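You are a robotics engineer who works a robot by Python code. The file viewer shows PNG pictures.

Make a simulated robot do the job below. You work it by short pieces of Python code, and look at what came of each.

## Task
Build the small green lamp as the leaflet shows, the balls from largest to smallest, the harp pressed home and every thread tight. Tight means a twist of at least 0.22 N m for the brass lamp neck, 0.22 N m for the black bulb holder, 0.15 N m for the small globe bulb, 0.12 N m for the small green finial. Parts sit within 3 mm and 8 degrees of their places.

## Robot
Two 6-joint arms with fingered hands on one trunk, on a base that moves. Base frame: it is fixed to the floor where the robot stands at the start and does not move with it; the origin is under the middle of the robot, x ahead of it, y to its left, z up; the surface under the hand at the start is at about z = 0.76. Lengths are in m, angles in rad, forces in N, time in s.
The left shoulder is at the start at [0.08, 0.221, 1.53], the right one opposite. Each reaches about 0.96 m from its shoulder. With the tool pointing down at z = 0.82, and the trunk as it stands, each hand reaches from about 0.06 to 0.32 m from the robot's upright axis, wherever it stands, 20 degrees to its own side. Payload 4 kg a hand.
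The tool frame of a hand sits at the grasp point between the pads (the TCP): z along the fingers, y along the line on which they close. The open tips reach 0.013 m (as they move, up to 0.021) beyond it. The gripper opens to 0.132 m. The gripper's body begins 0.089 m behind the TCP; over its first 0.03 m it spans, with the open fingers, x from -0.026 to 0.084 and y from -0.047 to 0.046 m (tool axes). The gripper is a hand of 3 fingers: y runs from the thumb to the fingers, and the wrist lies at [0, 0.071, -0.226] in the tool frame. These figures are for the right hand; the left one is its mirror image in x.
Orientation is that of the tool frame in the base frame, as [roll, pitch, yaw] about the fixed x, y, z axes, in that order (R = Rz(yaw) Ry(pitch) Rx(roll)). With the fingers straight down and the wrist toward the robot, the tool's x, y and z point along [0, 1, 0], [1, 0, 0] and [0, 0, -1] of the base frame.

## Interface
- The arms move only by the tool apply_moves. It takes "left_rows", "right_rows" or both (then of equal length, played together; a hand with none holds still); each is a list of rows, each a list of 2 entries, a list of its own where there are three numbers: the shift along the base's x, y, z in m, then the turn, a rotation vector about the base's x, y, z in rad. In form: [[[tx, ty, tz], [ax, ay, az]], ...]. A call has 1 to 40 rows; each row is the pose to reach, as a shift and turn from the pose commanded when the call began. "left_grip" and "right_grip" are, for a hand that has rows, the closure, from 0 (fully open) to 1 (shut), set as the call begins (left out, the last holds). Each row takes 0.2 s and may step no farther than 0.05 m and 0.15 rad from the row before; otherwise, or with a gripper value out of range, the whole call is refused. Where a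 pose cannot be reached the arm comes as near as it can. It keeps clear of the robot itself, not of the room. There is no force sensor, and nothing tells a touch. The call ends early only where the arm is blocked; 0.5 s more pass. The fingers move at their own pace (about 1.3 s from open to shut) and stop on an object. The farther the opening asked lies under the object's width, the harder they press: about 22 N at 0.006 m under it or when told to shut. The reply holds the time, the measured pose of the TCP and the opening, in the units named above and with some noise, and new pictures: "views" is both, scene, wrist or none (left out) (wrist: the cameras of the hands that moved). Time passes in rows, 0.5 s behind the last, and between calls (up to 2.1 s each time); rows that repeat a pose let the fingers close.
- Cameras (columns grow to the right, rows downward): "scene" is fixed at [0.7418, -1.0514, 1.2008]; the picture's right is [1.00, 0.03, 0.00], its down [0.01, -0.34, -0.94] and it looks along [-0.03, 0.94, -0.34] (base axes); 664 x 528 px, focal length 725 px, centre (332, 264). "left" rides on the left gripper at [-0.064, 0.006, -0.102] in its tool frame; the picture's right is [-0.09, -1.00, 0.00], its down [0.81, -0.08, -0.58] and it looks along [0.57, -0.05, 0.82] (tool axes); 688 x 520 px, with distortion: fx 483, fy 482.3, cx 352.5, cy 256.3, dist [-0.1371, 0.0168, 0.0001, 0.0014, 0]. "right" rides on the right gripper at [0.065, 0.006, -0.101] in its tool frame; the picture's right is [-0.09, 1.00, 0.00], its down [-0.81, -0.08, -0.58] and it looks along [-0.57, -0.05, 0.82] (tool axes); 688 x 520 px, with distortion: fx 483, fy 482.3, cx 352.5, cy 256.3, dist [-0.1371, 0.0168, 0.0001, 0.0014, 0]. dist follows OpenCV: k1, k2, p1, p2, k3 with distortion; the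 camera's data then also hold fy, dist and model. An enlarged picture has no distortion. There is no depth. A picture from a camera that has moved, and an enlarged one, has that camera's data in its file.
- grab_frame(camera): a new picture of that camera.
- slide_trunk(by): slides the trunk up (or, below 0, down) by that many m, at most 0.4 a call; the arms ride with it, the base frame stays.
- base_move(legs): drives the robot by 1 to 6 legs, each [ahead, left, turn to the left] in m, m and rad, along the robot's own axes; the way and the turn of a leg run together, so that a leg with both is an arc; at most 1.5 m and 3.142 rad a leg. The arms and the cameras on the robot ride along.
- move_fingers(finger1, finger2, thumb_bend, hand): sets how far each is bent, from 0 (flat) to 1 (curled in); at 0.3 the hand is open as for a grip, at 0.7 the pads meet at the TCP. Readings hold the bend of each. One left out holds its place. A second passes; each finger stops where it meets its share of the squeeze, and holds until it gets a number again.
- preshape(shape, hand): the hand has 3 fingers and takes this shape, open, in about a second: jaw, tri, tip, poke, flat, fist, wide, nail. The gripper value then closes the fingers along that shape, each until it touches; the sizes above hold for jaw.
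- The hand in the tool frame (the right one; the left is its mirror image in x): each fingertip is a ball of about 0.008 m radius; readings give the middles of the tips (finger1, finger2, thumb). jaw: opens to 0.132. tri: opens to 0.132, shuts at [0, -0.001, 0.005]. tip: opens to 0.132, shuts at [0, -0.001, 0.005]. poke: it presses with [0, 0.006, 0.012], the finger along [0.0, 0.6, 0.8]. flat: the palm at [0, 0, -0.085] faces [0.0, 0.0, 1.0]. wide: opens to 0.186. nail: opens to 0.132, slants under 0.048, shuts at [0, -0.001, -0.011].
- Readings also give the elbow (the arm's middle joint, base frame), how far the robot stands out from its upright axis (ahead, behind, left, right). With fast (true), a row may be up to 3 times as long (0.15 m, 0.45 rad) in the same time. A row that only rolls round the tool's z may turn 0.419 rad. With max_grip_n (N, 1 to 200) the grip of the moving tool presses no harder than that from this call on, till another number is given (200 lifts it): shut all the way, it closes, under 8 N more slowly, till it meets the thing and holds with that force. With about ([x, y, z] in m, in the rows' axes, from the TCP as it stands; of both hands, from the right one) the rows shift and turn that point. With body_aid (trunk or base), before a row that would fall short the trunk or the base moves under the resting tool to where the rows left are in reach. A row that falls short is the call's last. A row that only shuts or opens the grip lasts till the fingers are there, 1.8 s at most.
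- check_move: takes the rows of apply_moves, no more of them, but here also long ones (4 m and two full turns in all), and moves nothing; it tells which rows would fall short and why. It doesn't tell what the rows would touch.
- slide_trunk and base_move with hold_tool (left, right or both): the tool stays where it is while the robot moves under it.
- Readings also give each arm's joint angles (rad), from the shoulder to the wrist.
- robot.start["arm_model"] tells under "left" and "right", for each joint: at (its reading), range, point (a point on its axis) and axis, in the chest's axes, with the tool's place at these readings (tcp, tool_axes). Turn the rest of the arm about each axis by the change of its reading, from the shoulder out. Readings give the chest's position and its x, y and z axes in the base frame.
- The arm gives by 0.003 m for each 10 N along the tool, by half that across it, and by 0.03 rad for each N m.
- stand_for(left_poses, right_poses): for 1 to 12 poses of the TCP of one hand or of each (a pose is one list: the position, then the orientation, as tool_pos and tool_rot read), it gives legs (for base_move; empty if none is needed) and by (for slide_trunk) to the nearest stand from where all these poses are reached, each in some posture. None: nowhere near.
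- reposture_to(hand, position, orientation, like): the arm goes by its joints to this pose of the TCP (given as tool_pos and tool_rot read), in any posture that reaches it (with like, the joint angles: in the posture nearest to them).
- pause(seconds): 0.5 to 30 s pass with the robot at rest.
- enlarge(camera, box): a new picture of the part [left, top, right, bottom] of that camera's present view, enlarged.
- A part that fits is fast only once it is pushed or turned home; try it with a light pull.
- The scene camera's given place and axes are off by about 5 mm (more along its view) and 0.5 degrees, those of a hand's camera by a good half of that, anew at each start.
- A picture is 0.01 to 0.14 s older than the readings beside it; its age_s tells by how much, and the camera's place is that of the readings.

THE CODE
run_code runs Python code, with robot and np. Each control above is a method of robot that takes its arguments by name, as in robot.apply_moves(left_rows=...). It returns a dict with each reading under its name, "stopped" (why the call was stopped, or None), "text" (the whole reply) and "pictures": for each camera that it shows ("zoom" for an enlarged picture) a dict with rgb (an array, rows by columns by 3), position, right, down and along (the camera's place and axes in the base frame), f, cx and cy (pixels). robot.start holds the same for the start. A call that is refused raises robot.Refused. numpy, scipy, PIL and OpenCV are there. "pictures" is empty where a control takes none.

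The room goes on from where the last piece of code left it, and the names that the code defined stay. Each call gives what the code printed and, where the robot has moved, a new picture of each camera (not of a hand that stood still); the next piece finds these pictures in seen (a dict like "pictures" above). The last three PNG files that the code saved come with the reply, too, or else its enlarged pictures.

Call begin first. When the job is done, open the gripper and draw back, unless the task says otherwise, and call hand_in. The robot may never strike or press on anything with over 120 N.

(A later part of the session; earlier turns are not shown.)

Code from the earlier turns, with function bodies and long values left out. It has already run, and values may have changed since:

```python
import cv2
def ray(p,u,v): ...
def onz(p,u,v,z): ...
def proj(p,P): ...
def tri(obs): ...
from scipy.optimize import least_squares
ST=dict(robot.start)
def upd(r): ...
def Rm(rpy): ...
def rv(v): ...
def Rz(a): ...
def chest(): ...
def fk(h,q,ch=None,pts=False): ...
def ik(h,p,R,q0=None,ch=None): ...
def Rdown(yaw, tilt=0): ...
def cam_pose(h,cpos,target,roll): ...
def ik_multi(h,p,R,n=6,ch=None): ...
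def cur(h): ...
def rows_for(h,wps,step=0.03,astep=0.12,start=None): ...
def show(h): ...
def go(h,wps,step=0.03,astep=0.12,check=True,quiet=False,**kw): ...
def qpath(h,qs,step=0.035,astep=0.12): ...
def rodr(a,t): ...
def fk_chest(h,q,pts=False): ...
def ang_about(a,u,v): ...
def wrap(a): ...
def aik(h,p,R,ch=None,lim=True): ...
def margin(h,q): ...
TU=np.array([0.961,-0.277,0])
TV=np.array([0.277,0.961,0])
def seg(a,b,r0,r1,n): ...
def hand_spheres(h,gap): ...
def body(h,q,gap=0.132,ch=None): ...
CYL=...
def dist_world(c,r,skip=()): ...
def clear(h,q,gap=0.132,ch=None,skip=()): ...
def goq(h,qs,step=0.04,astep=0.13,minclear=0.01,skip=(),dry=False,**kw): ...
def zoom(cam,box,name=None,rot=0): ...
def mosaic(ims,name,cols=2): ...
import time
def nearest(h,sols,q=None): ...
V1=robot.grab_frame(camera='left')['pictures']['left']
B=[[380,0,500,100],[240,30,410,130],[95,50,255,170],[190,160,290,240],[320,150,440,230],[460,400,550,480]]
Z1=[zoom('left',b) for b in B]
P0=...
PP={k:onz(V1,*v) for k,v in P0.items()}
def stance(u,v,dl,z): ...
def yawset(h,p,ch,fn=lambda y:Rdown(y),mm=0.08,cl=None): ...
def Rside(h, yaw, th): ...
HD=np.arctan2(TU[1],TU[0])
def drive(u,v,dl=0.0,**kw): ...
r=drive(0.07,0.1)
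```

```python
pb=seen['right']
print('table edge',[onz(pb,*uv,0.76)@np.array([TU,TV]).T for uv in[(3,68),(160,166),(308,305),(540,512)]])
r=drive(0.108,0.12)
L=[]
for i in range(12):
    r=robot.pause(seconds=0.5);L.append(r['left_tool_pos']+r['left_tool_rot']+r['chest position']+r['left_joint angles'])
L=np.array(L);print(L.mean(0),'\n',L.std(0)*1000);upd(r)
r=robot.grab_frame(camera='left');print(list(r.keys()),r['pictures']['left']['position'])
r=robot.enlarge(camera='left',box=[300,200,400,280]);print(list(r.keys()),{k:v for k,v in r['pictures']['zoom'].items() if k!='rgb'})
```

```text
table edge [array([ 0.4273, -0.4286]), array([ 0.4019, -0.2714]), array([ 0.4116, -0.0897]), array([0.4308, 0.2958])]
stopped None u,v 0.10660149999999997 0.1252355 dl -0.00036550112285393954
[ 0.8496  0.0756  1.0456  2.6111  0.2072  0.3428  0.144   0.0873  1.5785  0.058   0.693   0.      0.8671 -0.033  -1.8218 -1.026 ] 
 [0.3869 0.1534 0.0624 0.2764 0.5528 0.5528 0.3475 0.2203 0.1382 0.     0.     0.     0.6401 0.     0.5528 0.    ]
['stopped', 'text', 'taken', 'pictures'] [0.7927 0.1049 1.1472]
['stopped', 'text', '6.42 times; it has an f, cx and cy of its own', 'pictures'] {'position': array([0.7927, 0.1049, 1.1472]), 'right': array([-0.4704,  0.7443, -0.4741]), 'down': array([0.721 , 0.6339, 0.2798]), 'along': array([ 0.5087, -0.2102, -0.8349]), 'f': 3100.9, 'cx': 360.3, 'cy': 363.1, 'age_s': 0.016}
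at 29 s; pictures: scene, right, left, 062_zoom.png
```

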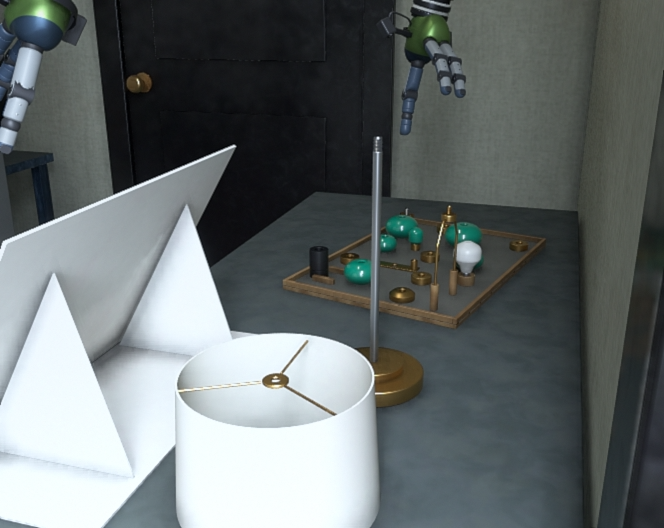

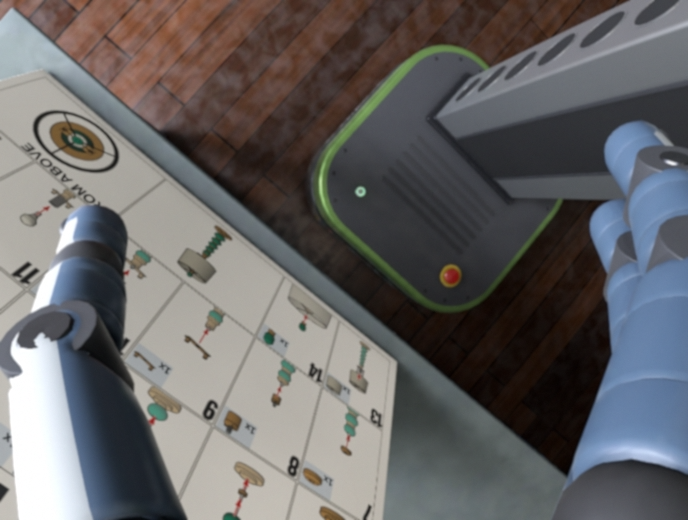

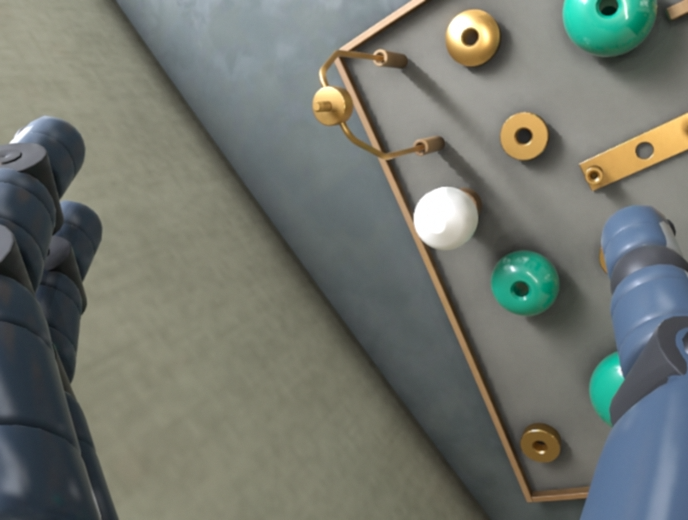

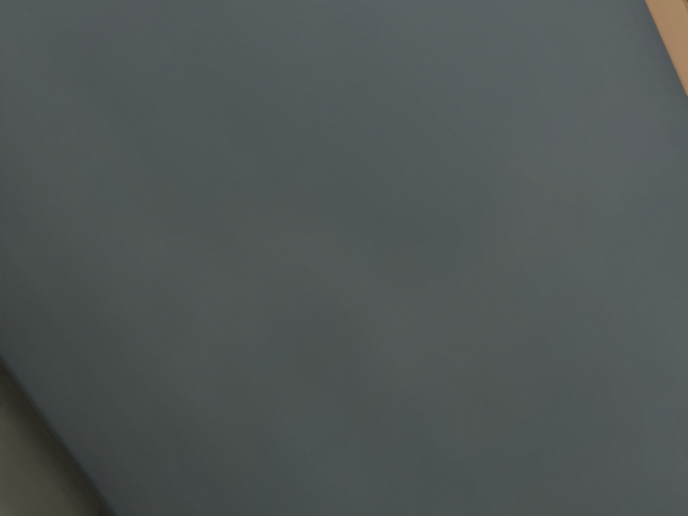

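```python
DIM={'sp':(0.016,0.779),'cap':(0.018,0.78),'b_':(0.03,0.81),'fin':(0.012,0.805),'neck':(0.015,0.805),'holder':(0.016,0.808),'bulb':(0.019,0.836),'saddle':(0.04,0.785)}
for k,v in PP.items():
    for kk,d in DIM.items():
        if k.startswith(kk): CYL[k]=[v[0],v[1],d[0],d[1]]
CYL['harp']=[0.893,-0.032,0.04,0.90];CYL['rod']=[0.767,-0.253,0.005,1.045]
def chz(z):
    c,C=chest();return np.array([c[0],c[1],z]),C
print(' '*14+''.join('%-9d'%y for y in range(0,360,90)))
for z in(1.22,1.3,1.38):
    ch=chz(z)
    for zz in(0.79,0.84,0.92,1.07):
        print(' sid %.2f %.2f'%(z,zz),yawset('left',[0.767,-0.253,zz],ch,lambda y:Rside('left',y,0.47),cl=('rod','base','table')))
    for k in('sp_a','sp_b','sp_c','sp_d','sp_e','b_a','b_b','b_c','b_d','b_e'):
        print(' %-13s'%k,yawset('left',PP[k],ch,lambda y:Rside('left',y,0.47),cl=('table',k)))
ch=chz(1.3)
for roll in np.radians(np.arange(-180,180,30)):
    p,R=cam_pose('right',0.55*TU-0.13*TV+[0,0,1.14],[0.767,-0.253,1.045],roll)
    for q in aik('right',p,R,ch): print(round(np.degrees(roll)),p,q,clear('right',q,0.13,ch))
```

```text
0        90       180      270      
 sid 1.22 0.79 .............#+###..................
 sid 1.22 0.84 ............#++###..................
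 sid 1.22 0.92 ...........##++####.................
 sid 1.22 1.07 ...........#++##########............
 sp_a          ........................##..........
 sp_b          ....................................
 sp_c          ....................................
 sp_d          ...............##...................
 sp_e          ....................................
 b_a           ............##...........##.........
 b_b           ....................................
 b_c           ..............##....####............
 b_d           ...............###+.############....
 b_e           ...............##+++##..............
 sid 1.30 0.79 ..............+.##..................
 sid 1.30 0.84 .............#+###..................
 sid 1.30 0.92 ............#++#####...####.........
 sid 1.30 1.07 ...........#++###########...........
 sp_a          ........................##..........
 sp_b          ....................................
 sp_c          ....................................
 sp_d          ................#...................
 sp_e          ....................................
 b_a           ............##...........###........
 b_b           ....................................
 b_c           ....................####............
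 b_d           ................##++###########.....
 b_e           ...............###++##..............
 sid 1.38 0.79 ....................................
 sid 1.38 0.84 ...............+##..................
 sid 1.38 0.92 .............#+##########...........
 sid 1.38 1.07 ...........##++###########..........
 sp_a          ........................##..........
 sp_b          ....................................
 sp_c          ....................................
 sp_d          ....................................
 sp_e          ....................................
 b_a           ............##...........####.......
 b_b           ....................................
 b_c           ....................####............
 b_d           ...................+#########.......
 b_e           ...............####++#............#.
-180 [ 0.6042 -0.2673  1.0964] [-0.075   0.3623  0.      2.454  -0.5219 -1.924  -2.1397] (0.037, 'board')
-180 [ 0.6042 -0.2673  1.0964] [-0.075   0.3623  0.      2.454   2.6197  1.924   1.0018] (0.037, 'board')
-30 [ 0.6068 -0.2649  1.1047] [ 0.4995  0.0823  0.      2.1068  1.5036 -1.8214 -0.004 ] (0.003, 'board')
0 [ 0.6072 -0.2673  1.1053] [ 0.4377 -0.1006  0.      2.1545  1.6811 -1.4453  0.2215] (0.005, 'board')
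0 [ 0.6072 -0.2673  1.1053] [ 0.4377 -0.1006  0.      2.1545 -1.4604  1.4454 -2.9202] (0.005, 'board')
30 [ 0.6072 -0.2696  1.1046] [ 0.2759 -0.2573  0.      2.2414  1.8054 -0.9491  0.4113] (0.013, 'board')
30 [ 0.6072 -0.2696  1.1046] [ 0.2759 -0.2573  0.      2.2414 -1.336   0.9492 -2.7304] (0.013, 'board')
60 [ 0.6068 -0.2713  1.1029] [ 0.0269 -0.3266  0.      2.348   1.8472 -0.3352  0.6303] (-0.0, 'board')
60 [ 0.6068 -0.2713  1.1029] [ 0.0269 -0.3266  0.      2.348  -1.294   0.3352 -2.5117] (-0.0, 'board')
90 [ 0.6061 -0.2719  1.1007] [-0.1968 -0.2583  0.      2.4476 -0.8853 -0.321  -2.6899] (-0.003, 'board')
90 [ 0.6061 -0.2719  1.1007] [-0.1968 -0.2583  0.      2.4476  2.2567  0.3211  0.4513] (-0.003, 'board')
120 [ 0.6053 -0.2713  1.0985] [-0.2837 -0.0678  0.      2.5102 -0.8417 -0.9219 -2.5131] (-0.007, 'board')
120 [ 0.6053 -0.2713  1.0985] [-0.2837 -0.0678  0.      2.5102  2.3     0.922   0.6283] (-0.007, 'board')
150 [ 0.6046 -0.2696  1.0969] [-0.2274  0.1691  0.      2.5127 -0.7194 -1.4635 -2.3706] (0.006, 'board')
150 [ 0.6046 -0.2696  1.0969] [-0.2274  0.1691  0.      2.5127  2.4223  1.4636  0.7709] (0.006, 'board')
at 29 s; pictures: none, as the robot has not moved
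```

```python
ch=chz(1.34)
p,R=cam_pose('right',0.54*TU-0.14*TV+[0,0,1.19],[0.767,-0.253,1.045],np.pi)
s=aik('right',p,R,ch);print(s,[clear('right',q,0.13,ch) for q in s],[clear('right',q,0.13,chz(1.27)) for q in s])
qR=s[0]
for roll in np.radians(np.arange(-180,180,30)):
    p,R=cam_pose('left',np.array([0.74,0.16,1.07]),[0.85,0.17,0.775],roll)
    for q in aik('left',p,R,ch): print(round(np.degrees(roll)),p,q,clear('left',q,0.13,ch))
```

```text
[] [] []
Traceback (most recent call last):
  File "code20", line 5, in <module>
    qR=s[0]
       ~^^^
IndexError: list index out of range
at 29 s; pictures: none, as the robot has not moved
```

```python
def cam_opts(h,cp,tg,ch=None,gap=0.132,mm=0.1,dr=20,skip=()):
    out=[]
    for roll in np.radians(np.arange(-180,180,dr)):
        p,R=cam_pose(h,np.array(cp,float),tg,roll)
        for q in aik(h,p,R,ch):
            if margin(h,q)>mm and q[3]>0.25 and abs(q[5])>0.25: out.append((round(np.degrees(roll)),p,q,clear(h,q,gap,ch,skip)))
    return out
for cp in [0.56*TU-0.2*TV+[0,0,1.17],0.62*TU-0.25*TV+[0,0,1.17]]:
  print(cp)
  for o in cam_opts('right',cp,[0.767,-0.253,1.045],ch):
    if o[2][5]<0: print(*o)
print()
for o in cam_opts('left',[0.74,0.16,1.07],[0.85,0.17,0.775],ch): print(*o)
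```

```text
[ 0.4828 -0.3473  1.17  ]
-180 [ 0.5863 -0.3128  1.1194] [ 0.1694  0.3498  0.      2.4231 -0.1463 -1.8731 -2.3343] (0.061, 'board')
0 [ 0.5898 -0.3119  1.128 ] [ 0.6058  0.0778  0.      1.9472  1.8203 -1.8193  0.2951] (0.027, 'board')
20 [ 0.5901 -0.3135  1.1277] [ 0.5769 -0.05    0.      2.0444  1.8826 -1.5533  0.4992] (0.035, 'board')
40 [ 0.5903 -0.3149  1.127 ] [ 0.5163 -0.1676  0.      2.1599  1.8873 -1.2413  0.7074] (0.033, 'board')
60 [ 0.5901 -0.316   1.1258] [ 0.4201 -0.2558  0.      2.2828  1.8003 -0.8892  0.9706] (0.024, 'board')
80 [ 0.5897 -0.3167  1.1244] [ 0.2977 -0.291   0.      2.3998  1.4583 -0.5464  1.4677] (0.016, 'board')
[ 0.5266 -0.412   1.17  ]
-180 [ 0.6169 -0.3521  1.1179] [ 0.3114  0.4512  0.      2.2173  0.1746 -1.7807 -2.5165] (0.06, 'board')
20 [ 0.6209 -0.3517  1.1262] [ 0.6032  0.2298  0.      1.7087  1.989  -1.8267  0.5482] (-0.011, 'board')
40 [ 0.6214 -0.353   1.1254] [ 0.5915  0.107   0.      1.8677  1.9938 -1.5406  0.8102] (0.016, 'board')
60 [ 0.6215 -0.3541  1.1242] [ 0.5595  0.007   0.      2.0315  1.9046 -1.2371  1.1044] (0.041, 'board')
80 [ 0.6213 -0.3549  1.1228] [ 0.5061 -0.0507  0.      2.1839  1.6689 -0.9547  1.5069] (0.034, 'board')
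100 [ 0.6208 -0.3552  1.1213] [ 0.4377 -0.0462  0.      2.3067  1.21   -0.796   2.1125] (0.032, 'board')
120 [ 0.6199 -0.3551  1.1199] [ 0.3705  0.0302  0.      2.3801  0.6808 -0.8921  2.78  ] (0.031, 'board')
160 [ 0.6179 -0.3534  1.1181] [ 0.3039  0.3143  0.      2.3299  0.2178 -1.4997 -2.7465] (0.039, 'board')

-120 [0.779  0.1687 0.9562] [-0.2399  0.4418  0.      1.5799 -1.0623 -1.7074 -2.5184] (0.113, 'b_a')
-120 [0.779  0.1687 0.9562] [-0.2399  0.4418  0.      1.5799  2.0793  1.7075  0.6232] (0.113, 'b_a')
-100 [0.7807 0.1695 0.9569] [-0.2773  0.324   0.      1.7109 -1.0282 -1.4866 -2.7437] (0.12, 'holder')
-100 [0.7807 0.1695 0.9569] [-0.2773  0.324   0.      1.7109  2.1134  1.4867  0.3978] (0.119, 'holder')
-80 [0.7826 0.1696 0.9576] [-0.2858  0.1978  0.      1.8449  2.2222  1.2603  0.1413] (0.123, 'b_b')
-60 [0.7844 0.1691 0.9583] [-0.2548  0.0757  0.      1.968   2.4355  1.0454 -0.1905] (0.118, 'b_b')
-40 [0.786  0.1679 0.9588] [-0.1751 -0.0246  0.      2.0662 -0.341  -0.8948  2.4817] (0.118, 'b_b')
-20 [0.787  0.1662 0.9592] [-0.0498 -0.081   0.      2.1265  0.1385 -0.9103  1.8981] (0.117, 'harp')
0 [0.7875 0.1642 0.9593] [ 0.0944 -0.0757  0.      2.1396  0.526  -1.1257  1.3982] (0.12, 'harp')
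0 [0.7875 0.1642 0.9593] [ 0.0944 -0.0757  0.      2.1396 -2.6155  1.1257 -1.7434] (0.12, 'harp')
20 [0.7873 0.1622 0.9591] [ 0.217  -0.0096  0.      2.1034  0.7418 -1.4406  1.0552] (0.124, 'b_a')
20 [0.7873 0.1622 0.9591] [ 0.217  -0.0096  0.      2.1034 -2.3998  1.4407 -2.0864] (0.124, 'b_a')
40 [0.7865 0.1604 0.9588] [ 0.2922  0.098   0.      2.0237  0.8368 -1.7611  0.7988] (0.116, 'b_a')
40 [0.7865 0.1604 0.9588] [ 0.2922  0.098   0.      2.0237 -2.3048  1.7612 -2.3428] (0.116, 'b_a')
at 29 s; pictures: none, as the robot has not moved
```

```python
r=goq('right',[[0.169,0.35,0,2.42,-0.146,-1.87,-2.33]])
r=goq('left',[[-0.05,-0.08,0,2.1265,0.1385,-0.91,1.898]])
def trunk(z,**kw):
    by=z-ST['chest position'][2]
    for h in('left','right'):
        if kw.get('hold_tool') in(h,'both'): continue
        cl=min(clear(h,ST[h+'_joint angles'],ST[h+'_finger_gap'],chz(zz)) for zz in np.linspace(ST['chest position'][2],z,6));print(h,cl);assert cl[0]>0.01
    r=upd(robot.slide_trunk(by=float(by),**kw));print(r['stopped'],ST['chest position']);return r
r=trunk(1.34);show('left');show('right')
```

```text
rows 10 clear (0.087, 'board') margin 0.137
right pos [ 0.5899 -0.318   1.3553] rot [-3.082  0.558 -2.711] gap 0.1318 q [ 0.178  0.349  0.     2.428 -0.14  -1.874 -2.339] t 31.6
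rows 25 clear (0.12, 'wall') margin 0.218
left pos [0.7901 0.1635 1.1963] rot [-3.057  0.954 -2.707] gap 0.1319 q [-0.052 -0.084  0.     2.128  0.134 -0.904  1.902] t 37.2
left (0.118, 'harp')
right (0.061, 'board')
None [0.1428, 0.0855, 1.3417]
left pos [0.7906 0.1648 0.9594] rot [-3.062  0.954 -2.709] gap 0.1319 q [-0.054 -0.084  0.     2.129  0.133 -0.904  1.902] t 40.5
right pos [ 0.5897 -0.3173  1.119 ] rot [-3.083  0.558 -2.711] gap 0.1318 q [ 0.178  0.351  0.     2.423 -0.14  -1.869 -2.339] t 40.5
at 41 s; pictures: scene, right, left
```

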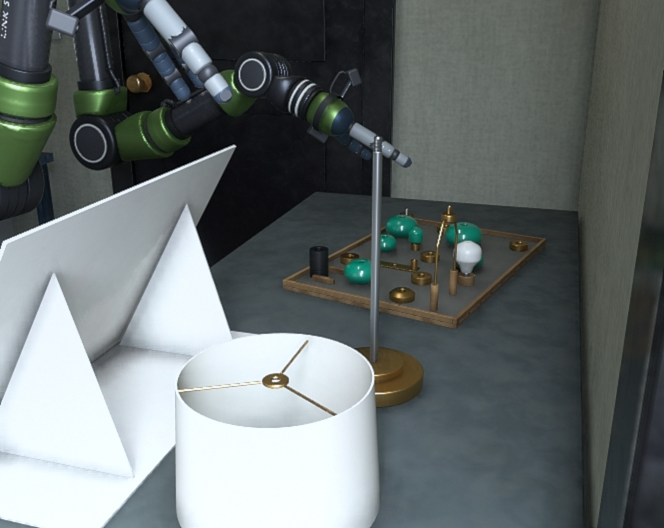

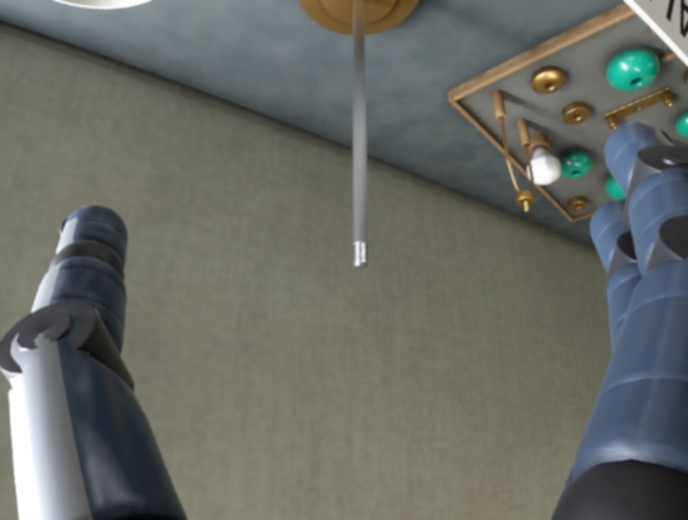

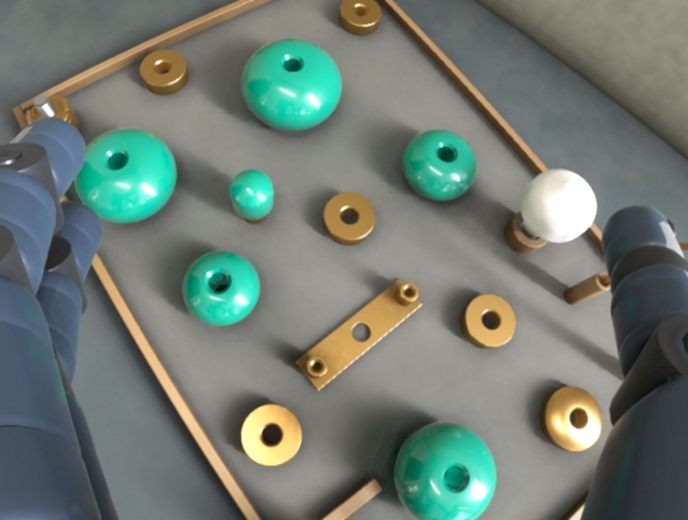

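```python
def zoom_at(cam,pic,P,rad,minw=100):
    uv=proj(pic,P);d=(np.array(P)-pic['position'])@pic['along']
    if d<0.02: return None
    H,W=pic['rgb'].shape[:2];hh=max(rad*pic['f']/d,minw*H/W/2);ww=hh*W/H
    if not(0<uv[0]<W and 0<uv[1]<H): return None
    ww=min(ww,W/2);hh=min(hh,H/2)
    cx=np.clip(uv[0],ww,W-ww);cy=np.clip(uv[1],hh,H-hh)
    return zoom(cam,[cx-ww,cy-hh,cx+ww,cy+hh])
CAL=[]
def survey(keys):
    upd(robot.pause(seconds=1.0))
    pic=robot.grab_frame(camera='left')['pictures']['left'];Z={}
    for k in keys:
        z=zoom_at('left',pic,PP[k],0.042 if k.startswith('b_') else 0.028)
        if z is not None: Z[k]=z
    CAL.append(dict(pic=pic,Z=Z,pose=cur('left')));print(len(CAL),list(Z))
KEYS=['sp_a','sp_b','sp_c','sp_d','sp_e','b_a','b_b','b_c','b_d','b_e','cap']
t0=time.time();survey(KEYS);print(time.time()-t0)
def look(h,cp,tg,roll,**kw):
    p,R=cam_pose(h,np.array(cp,float),tg,np.radians(roll));s=aik(h,p,R);return goq(h,[nearest(h,s)],**kw)
for cp,tg,roll in[([0.74,0.16,1.05],[0.85,0.17,0.775],40),([0.70,0.28,0.98],[0.85,0.2,0.775],0),([0.84,0.14,1.03],[0.86,0.2,0.775],-20),([0.72,0.05,1.0],[0.85,0.2,0.775],-30)]:
    p,R=cam_pose('left',np.array(cp),tg,np.radians(roll));s=aik('left',p,R);print(s)
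    if s: look('left',cp,tg,roll,minclear=0.03);survey(KEYS)
mosaic([cv2.resize(c['pic']['rgb'],None,fx=0.7,fy=0.7) for c in CAL],'m1.png',3)
```

```text
1 ['sp_a', 'sp_b', 'sp_c', 'sp_d', 'sp_e', 'b_a', 'b_b', 'b_c', 'b_d', 'b_e', 'cap']
14.45124077796936
[array([ 0.2963,  0.0735,  0.    ,  1.9788,  0.8259, -1.702 ,  0.7266]), array([ 0.2963,  0.0735,  0.    ,  1.9788, -2.3157,  1.702 , -2.415 ])]
rows 10 clear (0.089, 'b_a') margin 0.305
left pos [0.7957 0.1611 0.9352] rot [2.672 0.835 2.144] gap 0.1319 q [ 0.298  0.075  0.     1.969  0.833 -1.698  0.717] t 44.8
2 ['sp_a', 'sp_b', 'sp_c', 'sp_d', 'sp_e', 'b_a', 'b_b', 'b_c', 'b_d', 'b_e', 'cap']
[array([ 0.6419, -0.0522,  0.    ,  1.7072,  1.3083, -1.599 ,  0.1865]), array([ 0.6419, -0.0522,  0.    ,  1.7072, -1.8333,  1.5991, -2.9551])]
rows 5 clear (0.065, 'b_e') margin 0.327
left pos [0.7785 0.2416 0.889 ] rot [2.802 1.282 2.301] gap 0.1319 q [ 0.639 -0.049  0.     1.709  1.304 -1.595  0.188] t 47.7
3 ['sp_a', 'sp_b', 'sp_c', 'sp_d', 'sp_e', 'b_a', 'b_b', 'b_c', 'b_d', 'b_e', 'cap']
[array([-0.2214,  0.5172,  0.    ,  1.2435, -0.9641, -1.3395, -2.9817]), array([-0.2214,  0.5172,  0.    ,  1.2435,  2.1775,  1.3396,  0.1598])]
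rows 20 clear (0.079, 'b_b') margin 0.559
left pos [0.8501 0.1685 0.9102] rot [-3.118  0.833 -1.597] gap 0.1319 q [-0.225  0.506  0.     1.26   2.18   1.342  0.169] t 53.3
4 ['sp_a', 'sp_b', 'sp_c', 'sp_d', 'sp_e', 'b_a', 'b_b', 'b_c', 'b_d', 'b_e']
[array([-0.4955,  0.2826,  0.    ,  1.3068, -1.5004, -1.2657, -2.7992]), array([-0.4955,  0.2826,  0.    ,  1.3068,  1.6412,  1.2658,  0.3424])]
rows 5 clear (0.013, 'board') margin 0.683
Traceback (most recent call last):
  File "code23", line 24, in <module>
    if s: look('left',cp,tg,roll,minclear=0.03);survey(KEYS)
          ~~~~^^^^^^^^^^^^^^^^^^^^^^^^^^^^^^^^^
  File "code23", line 21, in look
    p,R=cam_pose(h,np.array(cp,float),tg,np.radians(roll));s=aik(h,p,R);return goq(h,[nearest(h,s)],**kw)
                                                                               ~~~^^^^^^^^^^^^^^^^^^^^^^^
  File "code9", line 8, in goq
    assert cl[0]>=minclear
           ^^^^^^^^^^^^^^^
AssertionError
at 54 s; pictures: scene, left, 119_zoom.png, 120_zoom.png, 121_zoom.png
```

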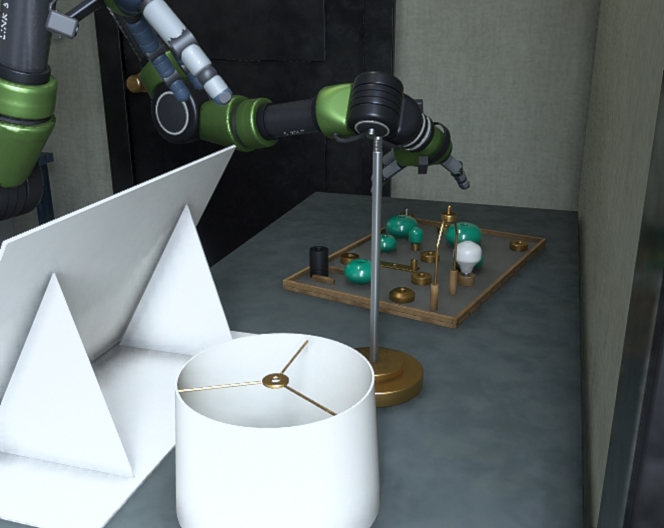

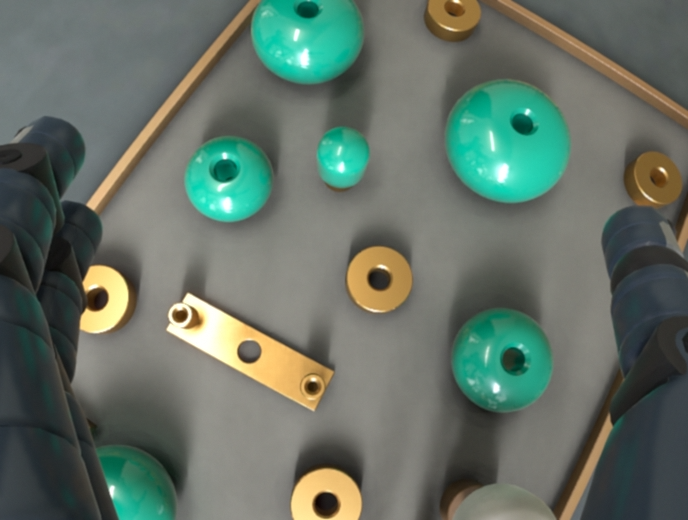

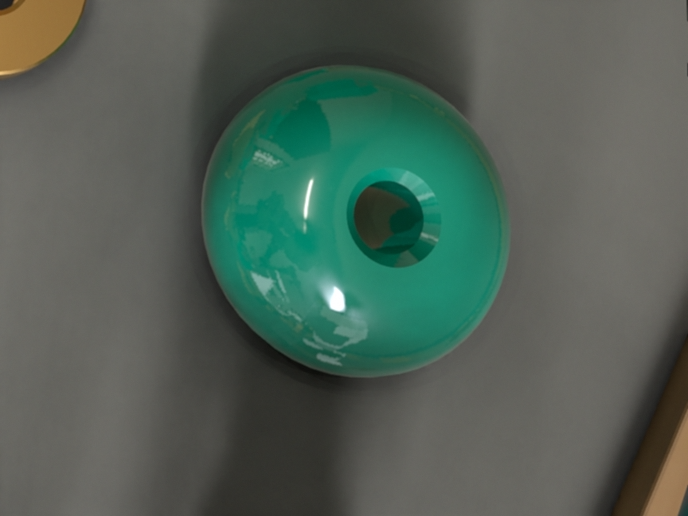

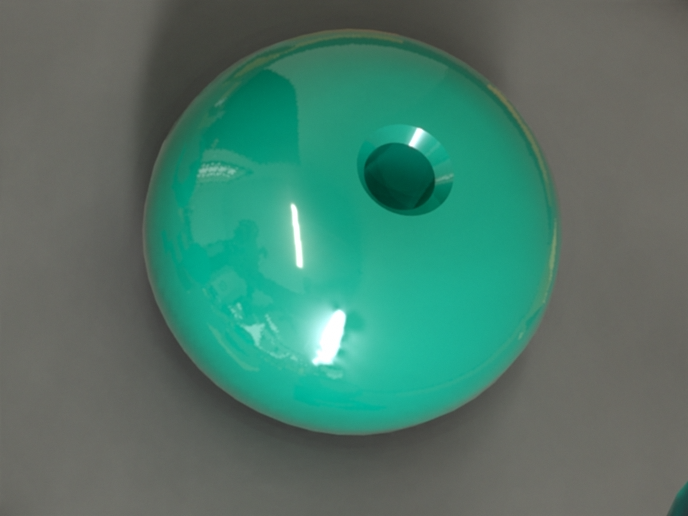

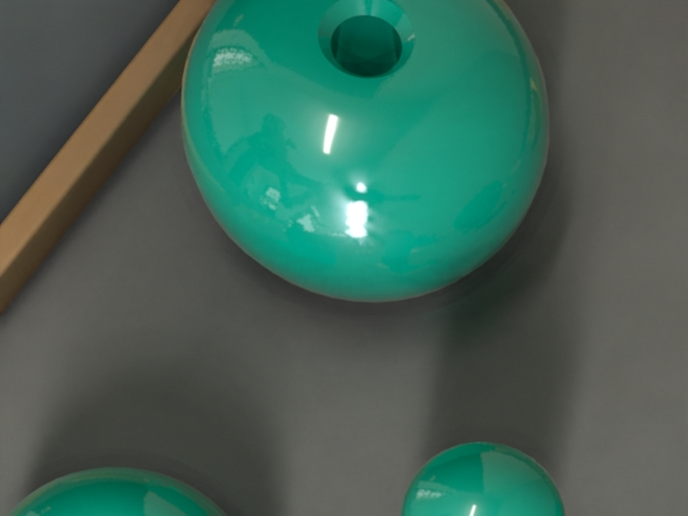

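```python
r=goq('left',[[-0.2399,0.4418,0,1.5799,2.0793,1.7075,0.6232]],minclear=0.03);survey(KEYS)
look('left',[0.70,0.2,0.97],[0.82,0.15,0.775],-80,minclear=0.03);survey(KEYS)
def mask_of(rgb,kind):
    a=cv2.GaussianBlur(rgb,(0,0),1.0).astype(float);R_,G_,B_=a[...,0],a[...,1],a[...,2];s=a.sum(-1)+30
    if kind=='green': return (G_-R_)/s>0.04
    return ((R_-B_)/s>0.075)&(R_>G_)
ANG=np.linspace(0,2*np.pi,32,endpoint=False);NRM=np.stack([np.cos(ANG),np.sin(ANG)],1)
def blob(z,P,kind):
    m=mask_of(z['rgb'],kind).astype(np.uint8);m=cv2.morphologyEx(m,cv2.MORPH_OPEN,np.ones((3,3),np.uint8))
    cs,_=cv2.findContours(m,cv2.RETR_EXTERNAL,cv2.CHAIN_APPROX_NONE);uv=proj(z,P)
    cs=[c for c in cs if cv2.contourArea(c)>1500]
    if not cs: return None
    c=max(cs,key=lambda c:cv2.pointPolygonTest(cv2.convexHull(c),(float(uv[0]),float(uv[1])),True))[:,0,:].astype(float)
    H,W=m.shape
    if c[:,0].min()<3 or c[:,1].min()<3 or c[:,0].max()>W-4 or c[:,1].max()>H-4: return None
    return c+0.5
OBS=[];ims=[]
for i,c in enumerate(CAL):
    for k,z in c['Z'].items():
        b=blob(z,PP[k],'green' if k[0]=='b' else 'brass')
        if b is None: continue
        el=cv2.fitEllipse(cv2.convexHull(b.astype(np.float32)));ar=cv2.contourArea(b.astype(np.float32))/(np.pi*el[1][0]*el[1][1]/4)
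        if abs(ar-1)>0.04: continue
        OBS.append((i,k,z,(b@NRM.T).max(0)+0.5))
        im=z['rgb'].copy();cv2.polylines(im,[b.astype(np.int32)],True,(255,0,0),2);cv2.putText(im,'%d %s'%(i,k),(10,50),0,1.8,(255,255,0),4);ims.append(cv2.resize(im,None,fx=0.3,fy=0.3))
mosaic(ims,'m1.png',8);print(len(OBS))
```

```text
rows 6 clear (0.091, 'b_b') margin 0.3
left pos [0.7836 0.1676 0.9575] rot [-2.844  0.434 -0.887] gap 0.1319 q [-0.239  0.443  0.     1.585  2.079  1.709  0.62 ] t 56.5
5 ['sp_a', 'sp_b', 'sp_c', 'sp_d', 'sp_e', 'b_a', 'b_b', 'b_c', 'b_d', 'b_e', 'cap']
rows 10 clear (0.035, 'b_b') margin 0.426
left pos [0.7714 0.1772 0.8708] rot [-2.474  0.654 -1.811] gap 0.1319 q [-0.159 -0.188  0.     1.906  2.323  0.447  0.157] t 60.1
6 ['sp_a', 'sp_b', 'sp_c', 'b_a', 'b_b', 'b_c', 'cap']
33
at 61 s; pictures: scene, left, m1.png
```

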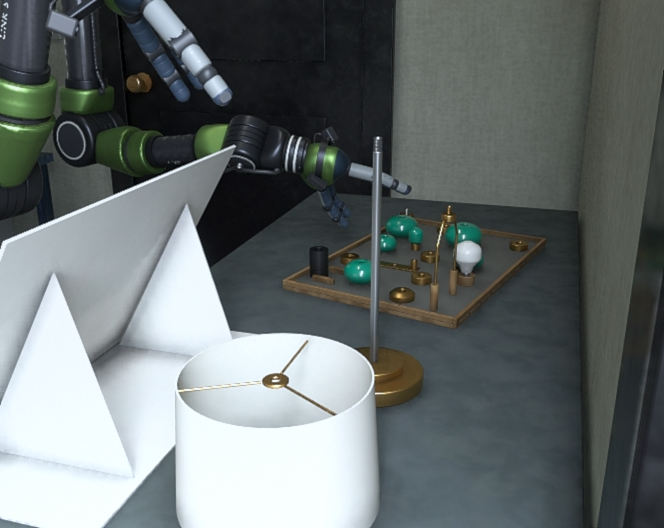

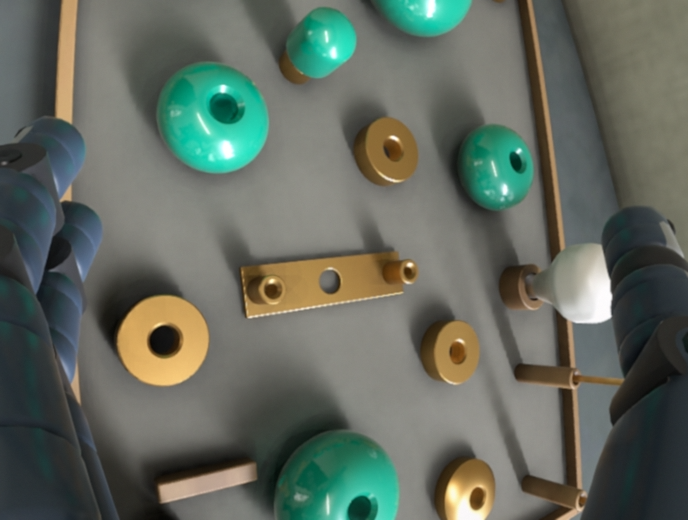

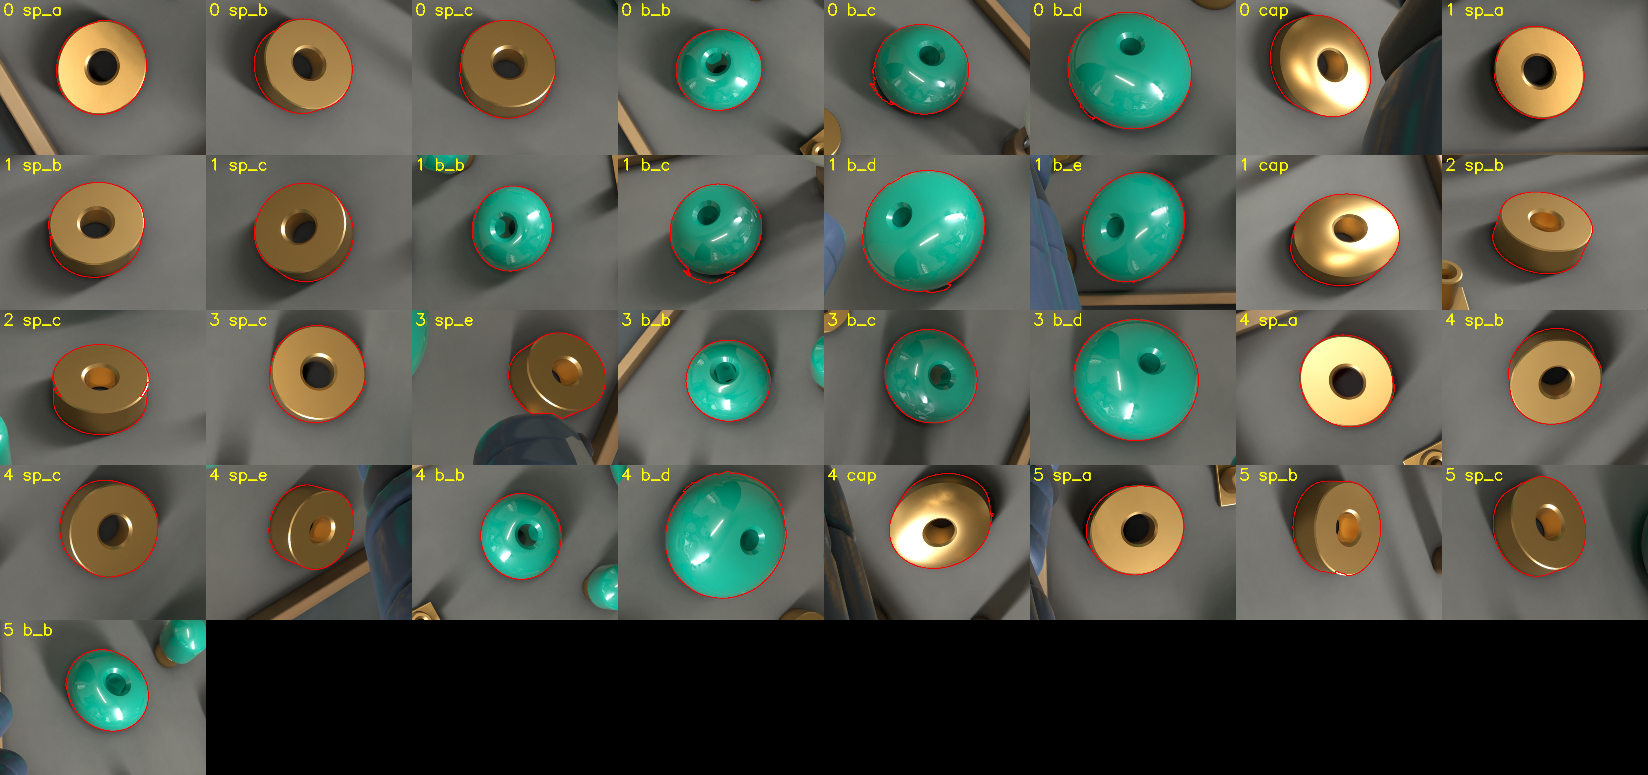

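View /workdir/runs/start0/m1.png

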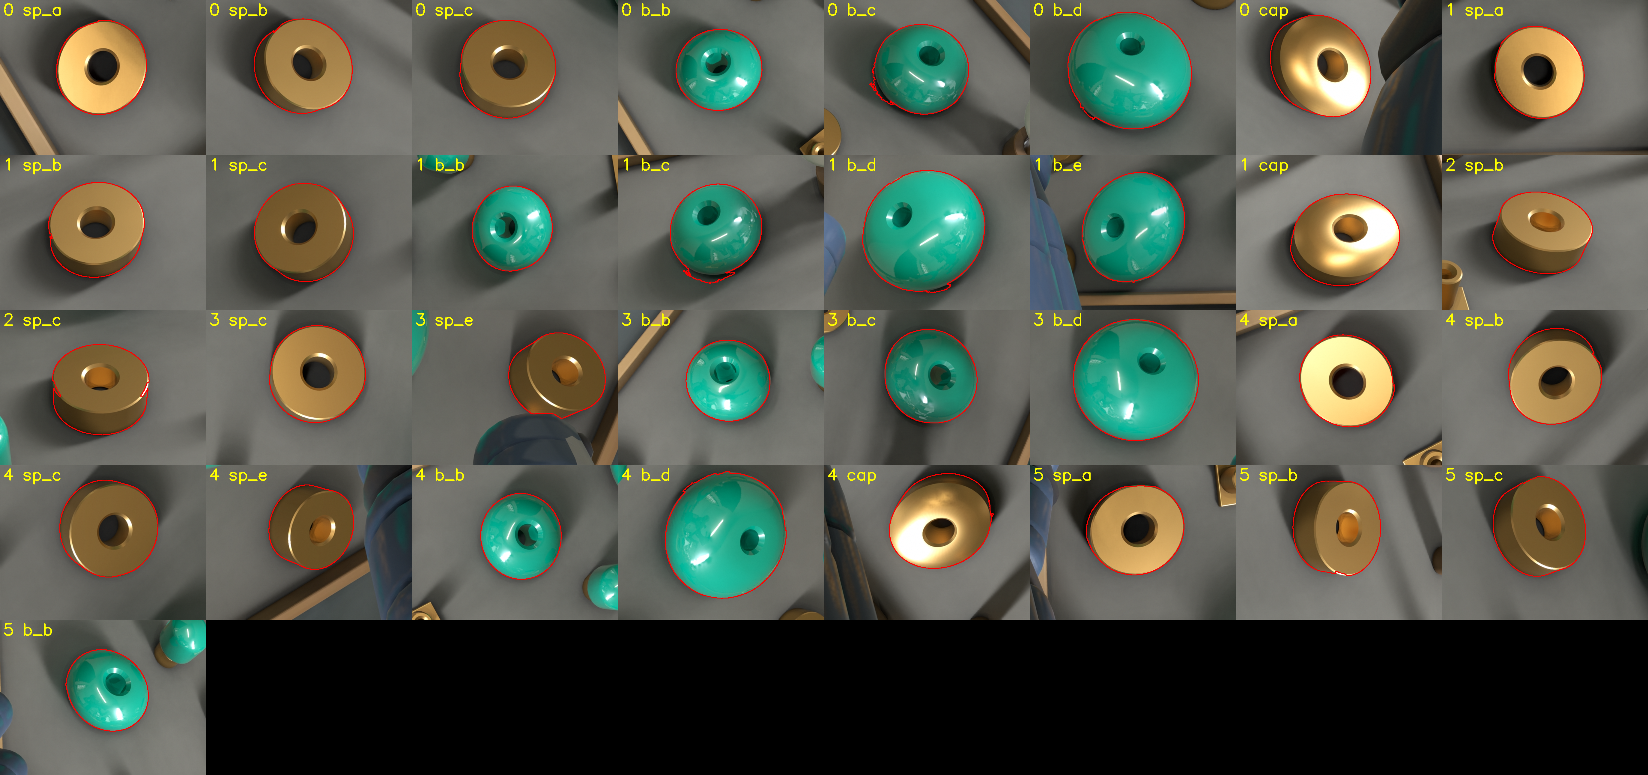

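```python
def corr(p,d):
    Rc=np.array([p['right'],p['down'],p['along']],float).T;U,_,Vt=np.linalg.svd(Rc);Rc=U@Vt
    q=dict(p);q['position']=np.array(p['position'])+Rc@d[:3];Rn=Rc@rv(d[3:6]);q['right'],q['down'],q['along']=Rn.T;return q
TH=np.linspace(0,2*np.pi,72,endpoint=False)
def revolve(c,prof,R=None):
    P=np.vstack([np.stack([r*np.cos(TH),r*np.sin(TH),np.full_like(TH,z)],1) for r,z in prof])
    return np.array(c)+(P if R is None else P@R.T)
def ballprof(a,c): return [(a*np.cos(t),c*np.sin(t)) for t in np.linspace(-1.3,1.3,27)]
def supp(p,P): return (proj(p,P)@NRM.T).max(0)
# add outlines from the whole pictures for parts with few enlarged views
OBS2=[]
for i,c in enumerate(CAL):
    for k in('b_a','b_e','b_c','sp_d','sp_e'):
        pic=c['pic'];m=mask_of(pic['rgb'],'green' if k[0]=='b' else 'brass').astype(np.uint8)
        cs,_=cv2.findContours(m,cv2.RETR_EXTERNAL,cv2.CHAIN_APPROX_NONE);uv=proj(pic,PP[k])
        cs=[x for x in cs if cv2.contourArea(x)>500 and cv2.pointPolygonTest(cv2.convexHull(x),(float(uv[0]),float(uv[1])),False)>0]
        if len(cs)!=1: continue
        b=cs[0][:,0,:]+0.5
        if b.min()<2 or b[:,0].max()>686 or b[:,1].max()>518: continue
        el=cv2.fitEllipse(cv2.convexHull(b.astype(np.float32)));ar=cv2.contourArea(b.astype(np.float32))/(np.pi*el[1][0]*el[1][1]/4)
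        if abs(ar-1)<0.05: OBS2.append((i,k,pic,(b@NRM.T).max(0)-0.3))
print([(o[0],o[1]) for o in OBS2])
KS=['sp_a','sp_b','sp_c','sp_d','sp_e','b_a','b_b','b_c','b_d','b_e']
def unpack(x):
    return x[:6],x[6:26].reshape(10,2),x[26],x[27],x[28],x[29:39].reshape(5,2),x[39:].reshape(-1,6)
def res(x,detail=False):
    d,xy,zt,rs,hs,bd,pv_=unpack(x);out=[]
    for i,k,z,s in OBS+OBS2:
        if k=='cap': continue
        j=KS.index(k);p=corr(z,d+pv_[i])
        if j<5: P=revolve([*xy[j],zt],[(rs-0.0003,0),(rs,0.0003),(rs,hs-0.0003),(rs-0.0003,hs)])
        else: a,c=bd[j-5];P=revolve([*xy[j],zt+c*0.97],ballprof(a,c))
        e=(supp(p,P)-s)/z['f']*1000*(1 if j<5 else 0.5)*(1 if z['f']>600 else 0.4);out.append(e)
        if detail: print(i,k,round(float(np.sqrt((e**2).mean())),2),end='; ')
    return np.r_[np.concatenate(out),(pv_/np.array([.0003]*3+[.0007]*3)).ravel()*3,(bd[:,1]/bd[:,0]-0.75)*20,d/np.array([.004]*3+[.007]*3)]
x0=np.r_[np.zeros(6),np.ravel([PP[k][:2] for k in KS]),0.766,0.015,0.011,np.ravel([[a,a*.75] for a in(.026,.02,.022,.03,.028)]),np.zeros(6*len(CAL))]
sol=least_squares(res,x0,loss='soft_l1',f_scale=0.7,x_scale=0.001,max_nfev=25);res(sol.x,True)
d,xy,zt,rs,hs,bd,pv_=unpack(sol.x);print('\ncam',d*1000,'tray z',zt,'spacer',rs,hs,'\n',dict(zip(KS,xy)),'\n',bd,'\n',pv_*1000)
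```

```text
[(0, 'b_c'), (1, 'b_e'), (1, 'b_c'), (2, 'b_c'), (3, 'b_c'), (3, 'sp_e'), (4, 'b_c'), (5, 'b_c')]
0 sp_a 0.55; 0 sp_b 0.26; 0 sp_c 0.34; 0 b_b 0.29; 0 b_c 2.06; 0 b_d 0.68; 1 sp_a 0.75; 1 sp_b 0.24; 1 sp_c 0.43; 1 b_b 0.29; 1 b_c 2.84; 1 b_d 1.06; 1 b_e 0.27; 2 sp_b 0.25; 2 sp_c 0.27; 3 sp_c 0.9; 3 sp_e 0.72; 3 b_b 0.37; 3 b_c 0.69; 3 b_d 0.54; 4 sp_a 0.57; 4 sp_b 0.28; 4 sp_c 0.36; 4 sp_e 0.22; 4 b_b 0.35; 4 b_d 0.57; 5 sp_a 0.71; 5 sp_b 0.24; 5 sp_c 0.4; 5 b_b 0.43; 0 b_c 0.23; 1 b_e 0.27; 1 b_c 0.27; 2 b_c 0.89; 3 b_c 0.23; 3 sp_e 0.62; 4 b_c 0.26; 5 b_c 0.58; 
cam [-1.2383  0.7039  8.1672 -4.0006  1.4034  1.704 ] tray z 0.7677429140378378 spacer 0.016908235607056985 0.01156974761898045 
 {'sp_a': array([0.7337, 0.1655]), 'sp_b': array([0.8495, 0.0721]), 'sp_c': array([0.8738, 0.1803]), 'sp_d': array([0.9197, 0.3486]), 'sp_e': array([1.0416, 0.2457]), 'b_a': array([0.7495, 0.0626]), 'b_b': array([0.7957, 0.229 ]), 'b_c': array([0.9335, 0.1407]), 'b_d': array([0.9407, 0.255 ]), 'b_e': array([0.8315, 0.3156])} 
 [[0.026  0.0195]
 [0.0229 0.0148]
 [0.0258 0.0176]
 [0.0346 0.0235]
 [0.0314 0.0224]] 
 [[ 0.4481 -0.0842  0.0645  0.1341  0.1386 -0.0727]
 [ 0.1943  0.5034 -0.0492 -0.1136  0.0592 -0.0117]
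 [-0.7953 -0.0752 -0.0275  0.1128 -0.1043 -0.0462]
 [-1.6316  0.2662  0.0178 -0.1085 -0.3085 -0.0869]
 [ 0.0841 -0.209  -0.1299 -0.0254  0.163   0.2397]
 [-0.0517 -0.0213  0.1562  0.0041 -0.0495  0.0685]]
at 61 s; pictures: none, as the robot has not moved
```

```python
def res2(x):
    r=res(x);d,xy,zt,rs,hs,bd,pv_=unpack(x);n=pv_.size
    r[-(16+n-5):-(11)]*=0.4
    return np.r_[r,d[2]/0.0003]
s2=least_squares(res2,sol.x,loss='soft_l1',f_scale=0.7,x_scale=0.001,max_nfev=25)
def res3(x):
    r=res(x);n=36;r[-(11+n):-11]*=0.4;return np.r_[r,[x[2]/0.001]*20]
s3=least_squares(res3,x0,loss='soft_l1',f_scale=0.7,x_scale=0.001,max_nfev=25)
for s in(s2,s3):
    d,xy,zt,rs,hs,bd,pv_=unpack(s.x);print(s.cost,sol.cost,'\ncam',d*1000,'tray z',zt,'spacer',rs,hs,'\n',dict(zip(KS,xy)),'\n',bd,'\n',pv_*1000)
for c in CAL:
    p,R=c['pose'];print(R.T@(c['pic']['position']-p))
```

```text
164.85799437841283 177.9062250865539 
cam [-1.0729  0.8156  0.2925 -3.4396  0.8812  4.7086] tray z 0.768338539743554 spacer 0.01733036234107534 0.011848723317066793 
 {'sp_a': array([0.7306, 0.1657]), 'sp_b': array([0.8491, 0.0697]), 'sp_c': array([0.8743, 0.1804]), 'sp_d': array([-0.4164, -0.5258]), 'sp_e': array([1.0465, 0.247 ]), 'b_a': array([ 0.5217, -1.5641]), 'b_b': array([0.7943, 0.2305]), 'b_c': array([0.9355, 0.1396]), 'b_d': array([0.9431, 0.2568]), 'b_e': array([0.8313, 0.3192])} 
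 [[-1.4562 -1.0922]
 [ 0.0234  0.0154]
 [ 0.0265  0.0179]
 [ 0.0355  0.0242]
 [ 0.0321  0.0231]] 
 [[ 0.4603 -0.0928 -0.2495  0.2249  0.5876 -0.1132]
 [ 0.1151  0.3274  0.0282 -0.1413 -0.0162  0.0559]
 [-1.4069 -0.225   0.064   0.2452 -0.5471 -0.1927]
 [-1.1298 -0.1923  0.7021  0.2139 -1.3527 -0.471 ]
 [ 0.132   0.0319 -0.6354 -0.1023  0.4821  0.6304]
 [-0.0226  0.5551  1.5009 -1.1145  0.096   0.2568]]
164.97455410166967 177.9062250865539 
cam [-1.0722  0.8136  0.097  -3.4429  0.8779  4.7572] tray z 0.7683507607535975 spacer 0.017341051565138904 0.011855780708954586 
 {'sp_a': array([0.7305, 0.1657]), 'sp_b': array([0.849 , 0.0696]), 'sp_c': array([0.8743, 0.1804]), 'sp_d': array([0.9184, 0.3487]), 'sp_e': array([1.0466, 0.247 ]), 'b_a': array([0.7477, 0.0639]), 'b_b': array([0.7943, 0.2305]), 'b_c': array([0.9355, 0.1396]), 'b_d': array([0.9432, 0.2568]), 'b_e': array([0.8313, 0.3193])} 
 [[0.0275 0.0206]
 [0.0234 0.0154]
 [0.0265 0.0179]
 [0.0355 0.0242]
 [0.0322 0.0232]] 
 [[ 0.4609 -0.0911 -0.2628  0.2227  0.5911 -0.112 ]
 [ 0.1149  0.3271  0.0283 -0.1405 -0.0144  0.0581]
 [-1.4193 -0.2251  0.0677  0.2441 -0.557  -0.195 ]
 [-1.1292 -0.2047  0.7266  0.2216 -1.3459 -0.4721]
 [ 0.1319  0.0339 -0.6495 -0.1058  0.4829  0.6311]
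 [-0.0233  0.5753  1.5302 -1.1305  0.0952  0.2548]]
[-0.0633  0.0055 -0.1017]
[-0.0646  0.0069 -0.1021]
[-0.0638  0.0045 -0.1024]
[-0.0642  0.0047 -0.1014]
[-0.0637  0.0057 -0.1002]
[-0.0646  0.0057 -0.1031]
at 61 s; pictures: none, as the robot has not moved
```

```python
DL=np.array([-0.00107,0.00081,0.0001,-0.00344,0.00088,0.00476])
d,xy,zt,rs,hs,bd,pv_=unpack(s3.x)
for k,v in zip(KS,xy): PP[k][:2]=v
def fitring(z,P,r=0.01733,h=0.01185,zt=0.7683):
    b=blob(z,P,'brass');s=(b@NRM.T).max(0)+0.5
    f=lambda x:supp(z,revolve([x[0],x[1],x[2]],[(r-0.0003,0),(r,0.0003),(r,h-0.0003),(r-0.0003,h)]))-s
    return least_squares(f,[P[0],P[1],zt],x_scale=0.001,loss='soft_l1').x
def rel(h,d=(0,0,0),w=(0,0,0),n=1,hold=0,**kw):
    if 'grip' in kw: kw[h+'_grip']=kw.pop('grip')
    rows=[[(np.array(d,float)*i/n).tolist(),(np.array(w,float)*i/n).tolist()] for i in range(1,n+1)]
    r=upd(robot.apply_moves(**{h+'_rows':rows+[rows[-1]]*hold},**kw))
    if r['stopped']: print('STOPPED',r['stopped'])
    return r
rel('left',[0,0,0.03],n=2)
acc=np.zeros(3)
for dd in[(0,0,0),(0,0,0),(0.001,0,0),(0.001,0,0),(0,0.001,0),(0,-0.001,0),(-0.002,0,0),(0,0,0.002),(0,0,-0.002),(0.02,0,0),(-0.02,0,0),(0,0.02,0),(0,-0.02,0)]:
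    rel('left',dd,hold=3);acc+=dd
    pic=robot.grab_frame(camera='left')['pictures']['left'];z=corr(zoom_at('left',pic,PP['sp_a'],0.028),DL);X=fitring(z,PP['sp_a'])
    print(np.array(dd)*1000,'tcp-cmd',(np.array(ST['left_tool_pos'])-acc)*1000,'cam-cmd',(pic['position']-acc)*1000,'ring',X*1000,ST['left_tool_rot'])
```

```text
[0 0 0] tcp-cmd [772.1 178.7 899.8] cam-cmd [708.6 199.2 998.8] ring [730.1844 167.0008 768.6623] [-2.474, 0.652, -1.811]
[0 0 0] tcp-cmd [772.1 178.7 899.8] cam-cmd [708.6 199.2 998.8] ring [730.2316 166.9445 768.4553] [-2.474, 0.652, -1.811]
[1. 0. 0.] tcp-cmd [771.1 178.7 899.8] cam-cmd [707.6 199.2 998.8] ring [730.2289 166.9408 768.4436] [-2.474, 0.652, -1.811]
[1. 0. 0.] tcp-cmd [770.5 177.8 900.4] cam-cmd [707.2 199.8 999.8] ring [730.5649 168.0506 769.2714] [-2.474, 0.652, -1.811]
[0. 1. 0.] tcp-cmd [772.5 176.6 899. ] cam-cmd [708.1 197.8 998.4] ring [730.4648 166.776  768.8813] [-2.474, 0.652, -1.811]
[ 0. -1.  0.] tcp-cmd [770.3 176.3 897.5] cam-cmd [706.8 199.2 997.9] ring [730.0366 168.3769 768.2093] [-2.474, 0.652, -1.811]
[-2.  0.  0.] tcp-cmd [769.5 177.7 898.9] cam-cmd [706.  199.1 999.1] ring [729.5451 167.5098 768.9254] [-2.474, 0.652, -1.811]
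[0. 0. 2.] tcp-cmd [770.7 176.8 898.9] cam-cmd [706.7 198.5 998.7] ring [730.8119 167.4755 768.8463] [-2.474, 0.652, -1.811]
[ 0.  0. -2.] tcp-cmd [770.1 177.9 897.7] cam-cmd [706.6 197.  998. ] ring [730.5834 166.246  768.5731] [-2.474, 0.652, -1.811]
[20.  0.  0.] tcp-cmd [771.2 176.1 898.5] cam-cmd [706.6 197.7 997.3] ring [730.1133 167.1915 766.3026] [-2.474, 0.652, -1.811]
[-20.   0.   0.] tcp-cmd [770.4 177.6 896.9] cam-cmd [705.6 198.3 996.1] ring [729.5421 167.1676 768.9584] [-2.474, 0.652, -1.811]
[ 0. 20.  0.] tcp-cmd [769.  174.9 897.1] cam-cmd [705.6 196.7 998.8] ring [729.6295 166.2482 769.6004] [-2.474, 0.652, -1.811]
[  0. -20.   0.] tcp-cmd [770.2 176.4 896.5] cam-cmd [704.2 197.  998.2] ring [729.2055 167.0196 769.5169] [-2.474, 0.652, -1.811]
at 74 s; pictures: scene, left, 181_zoom.png, 184_zoom.png, 187_zoom.png
```

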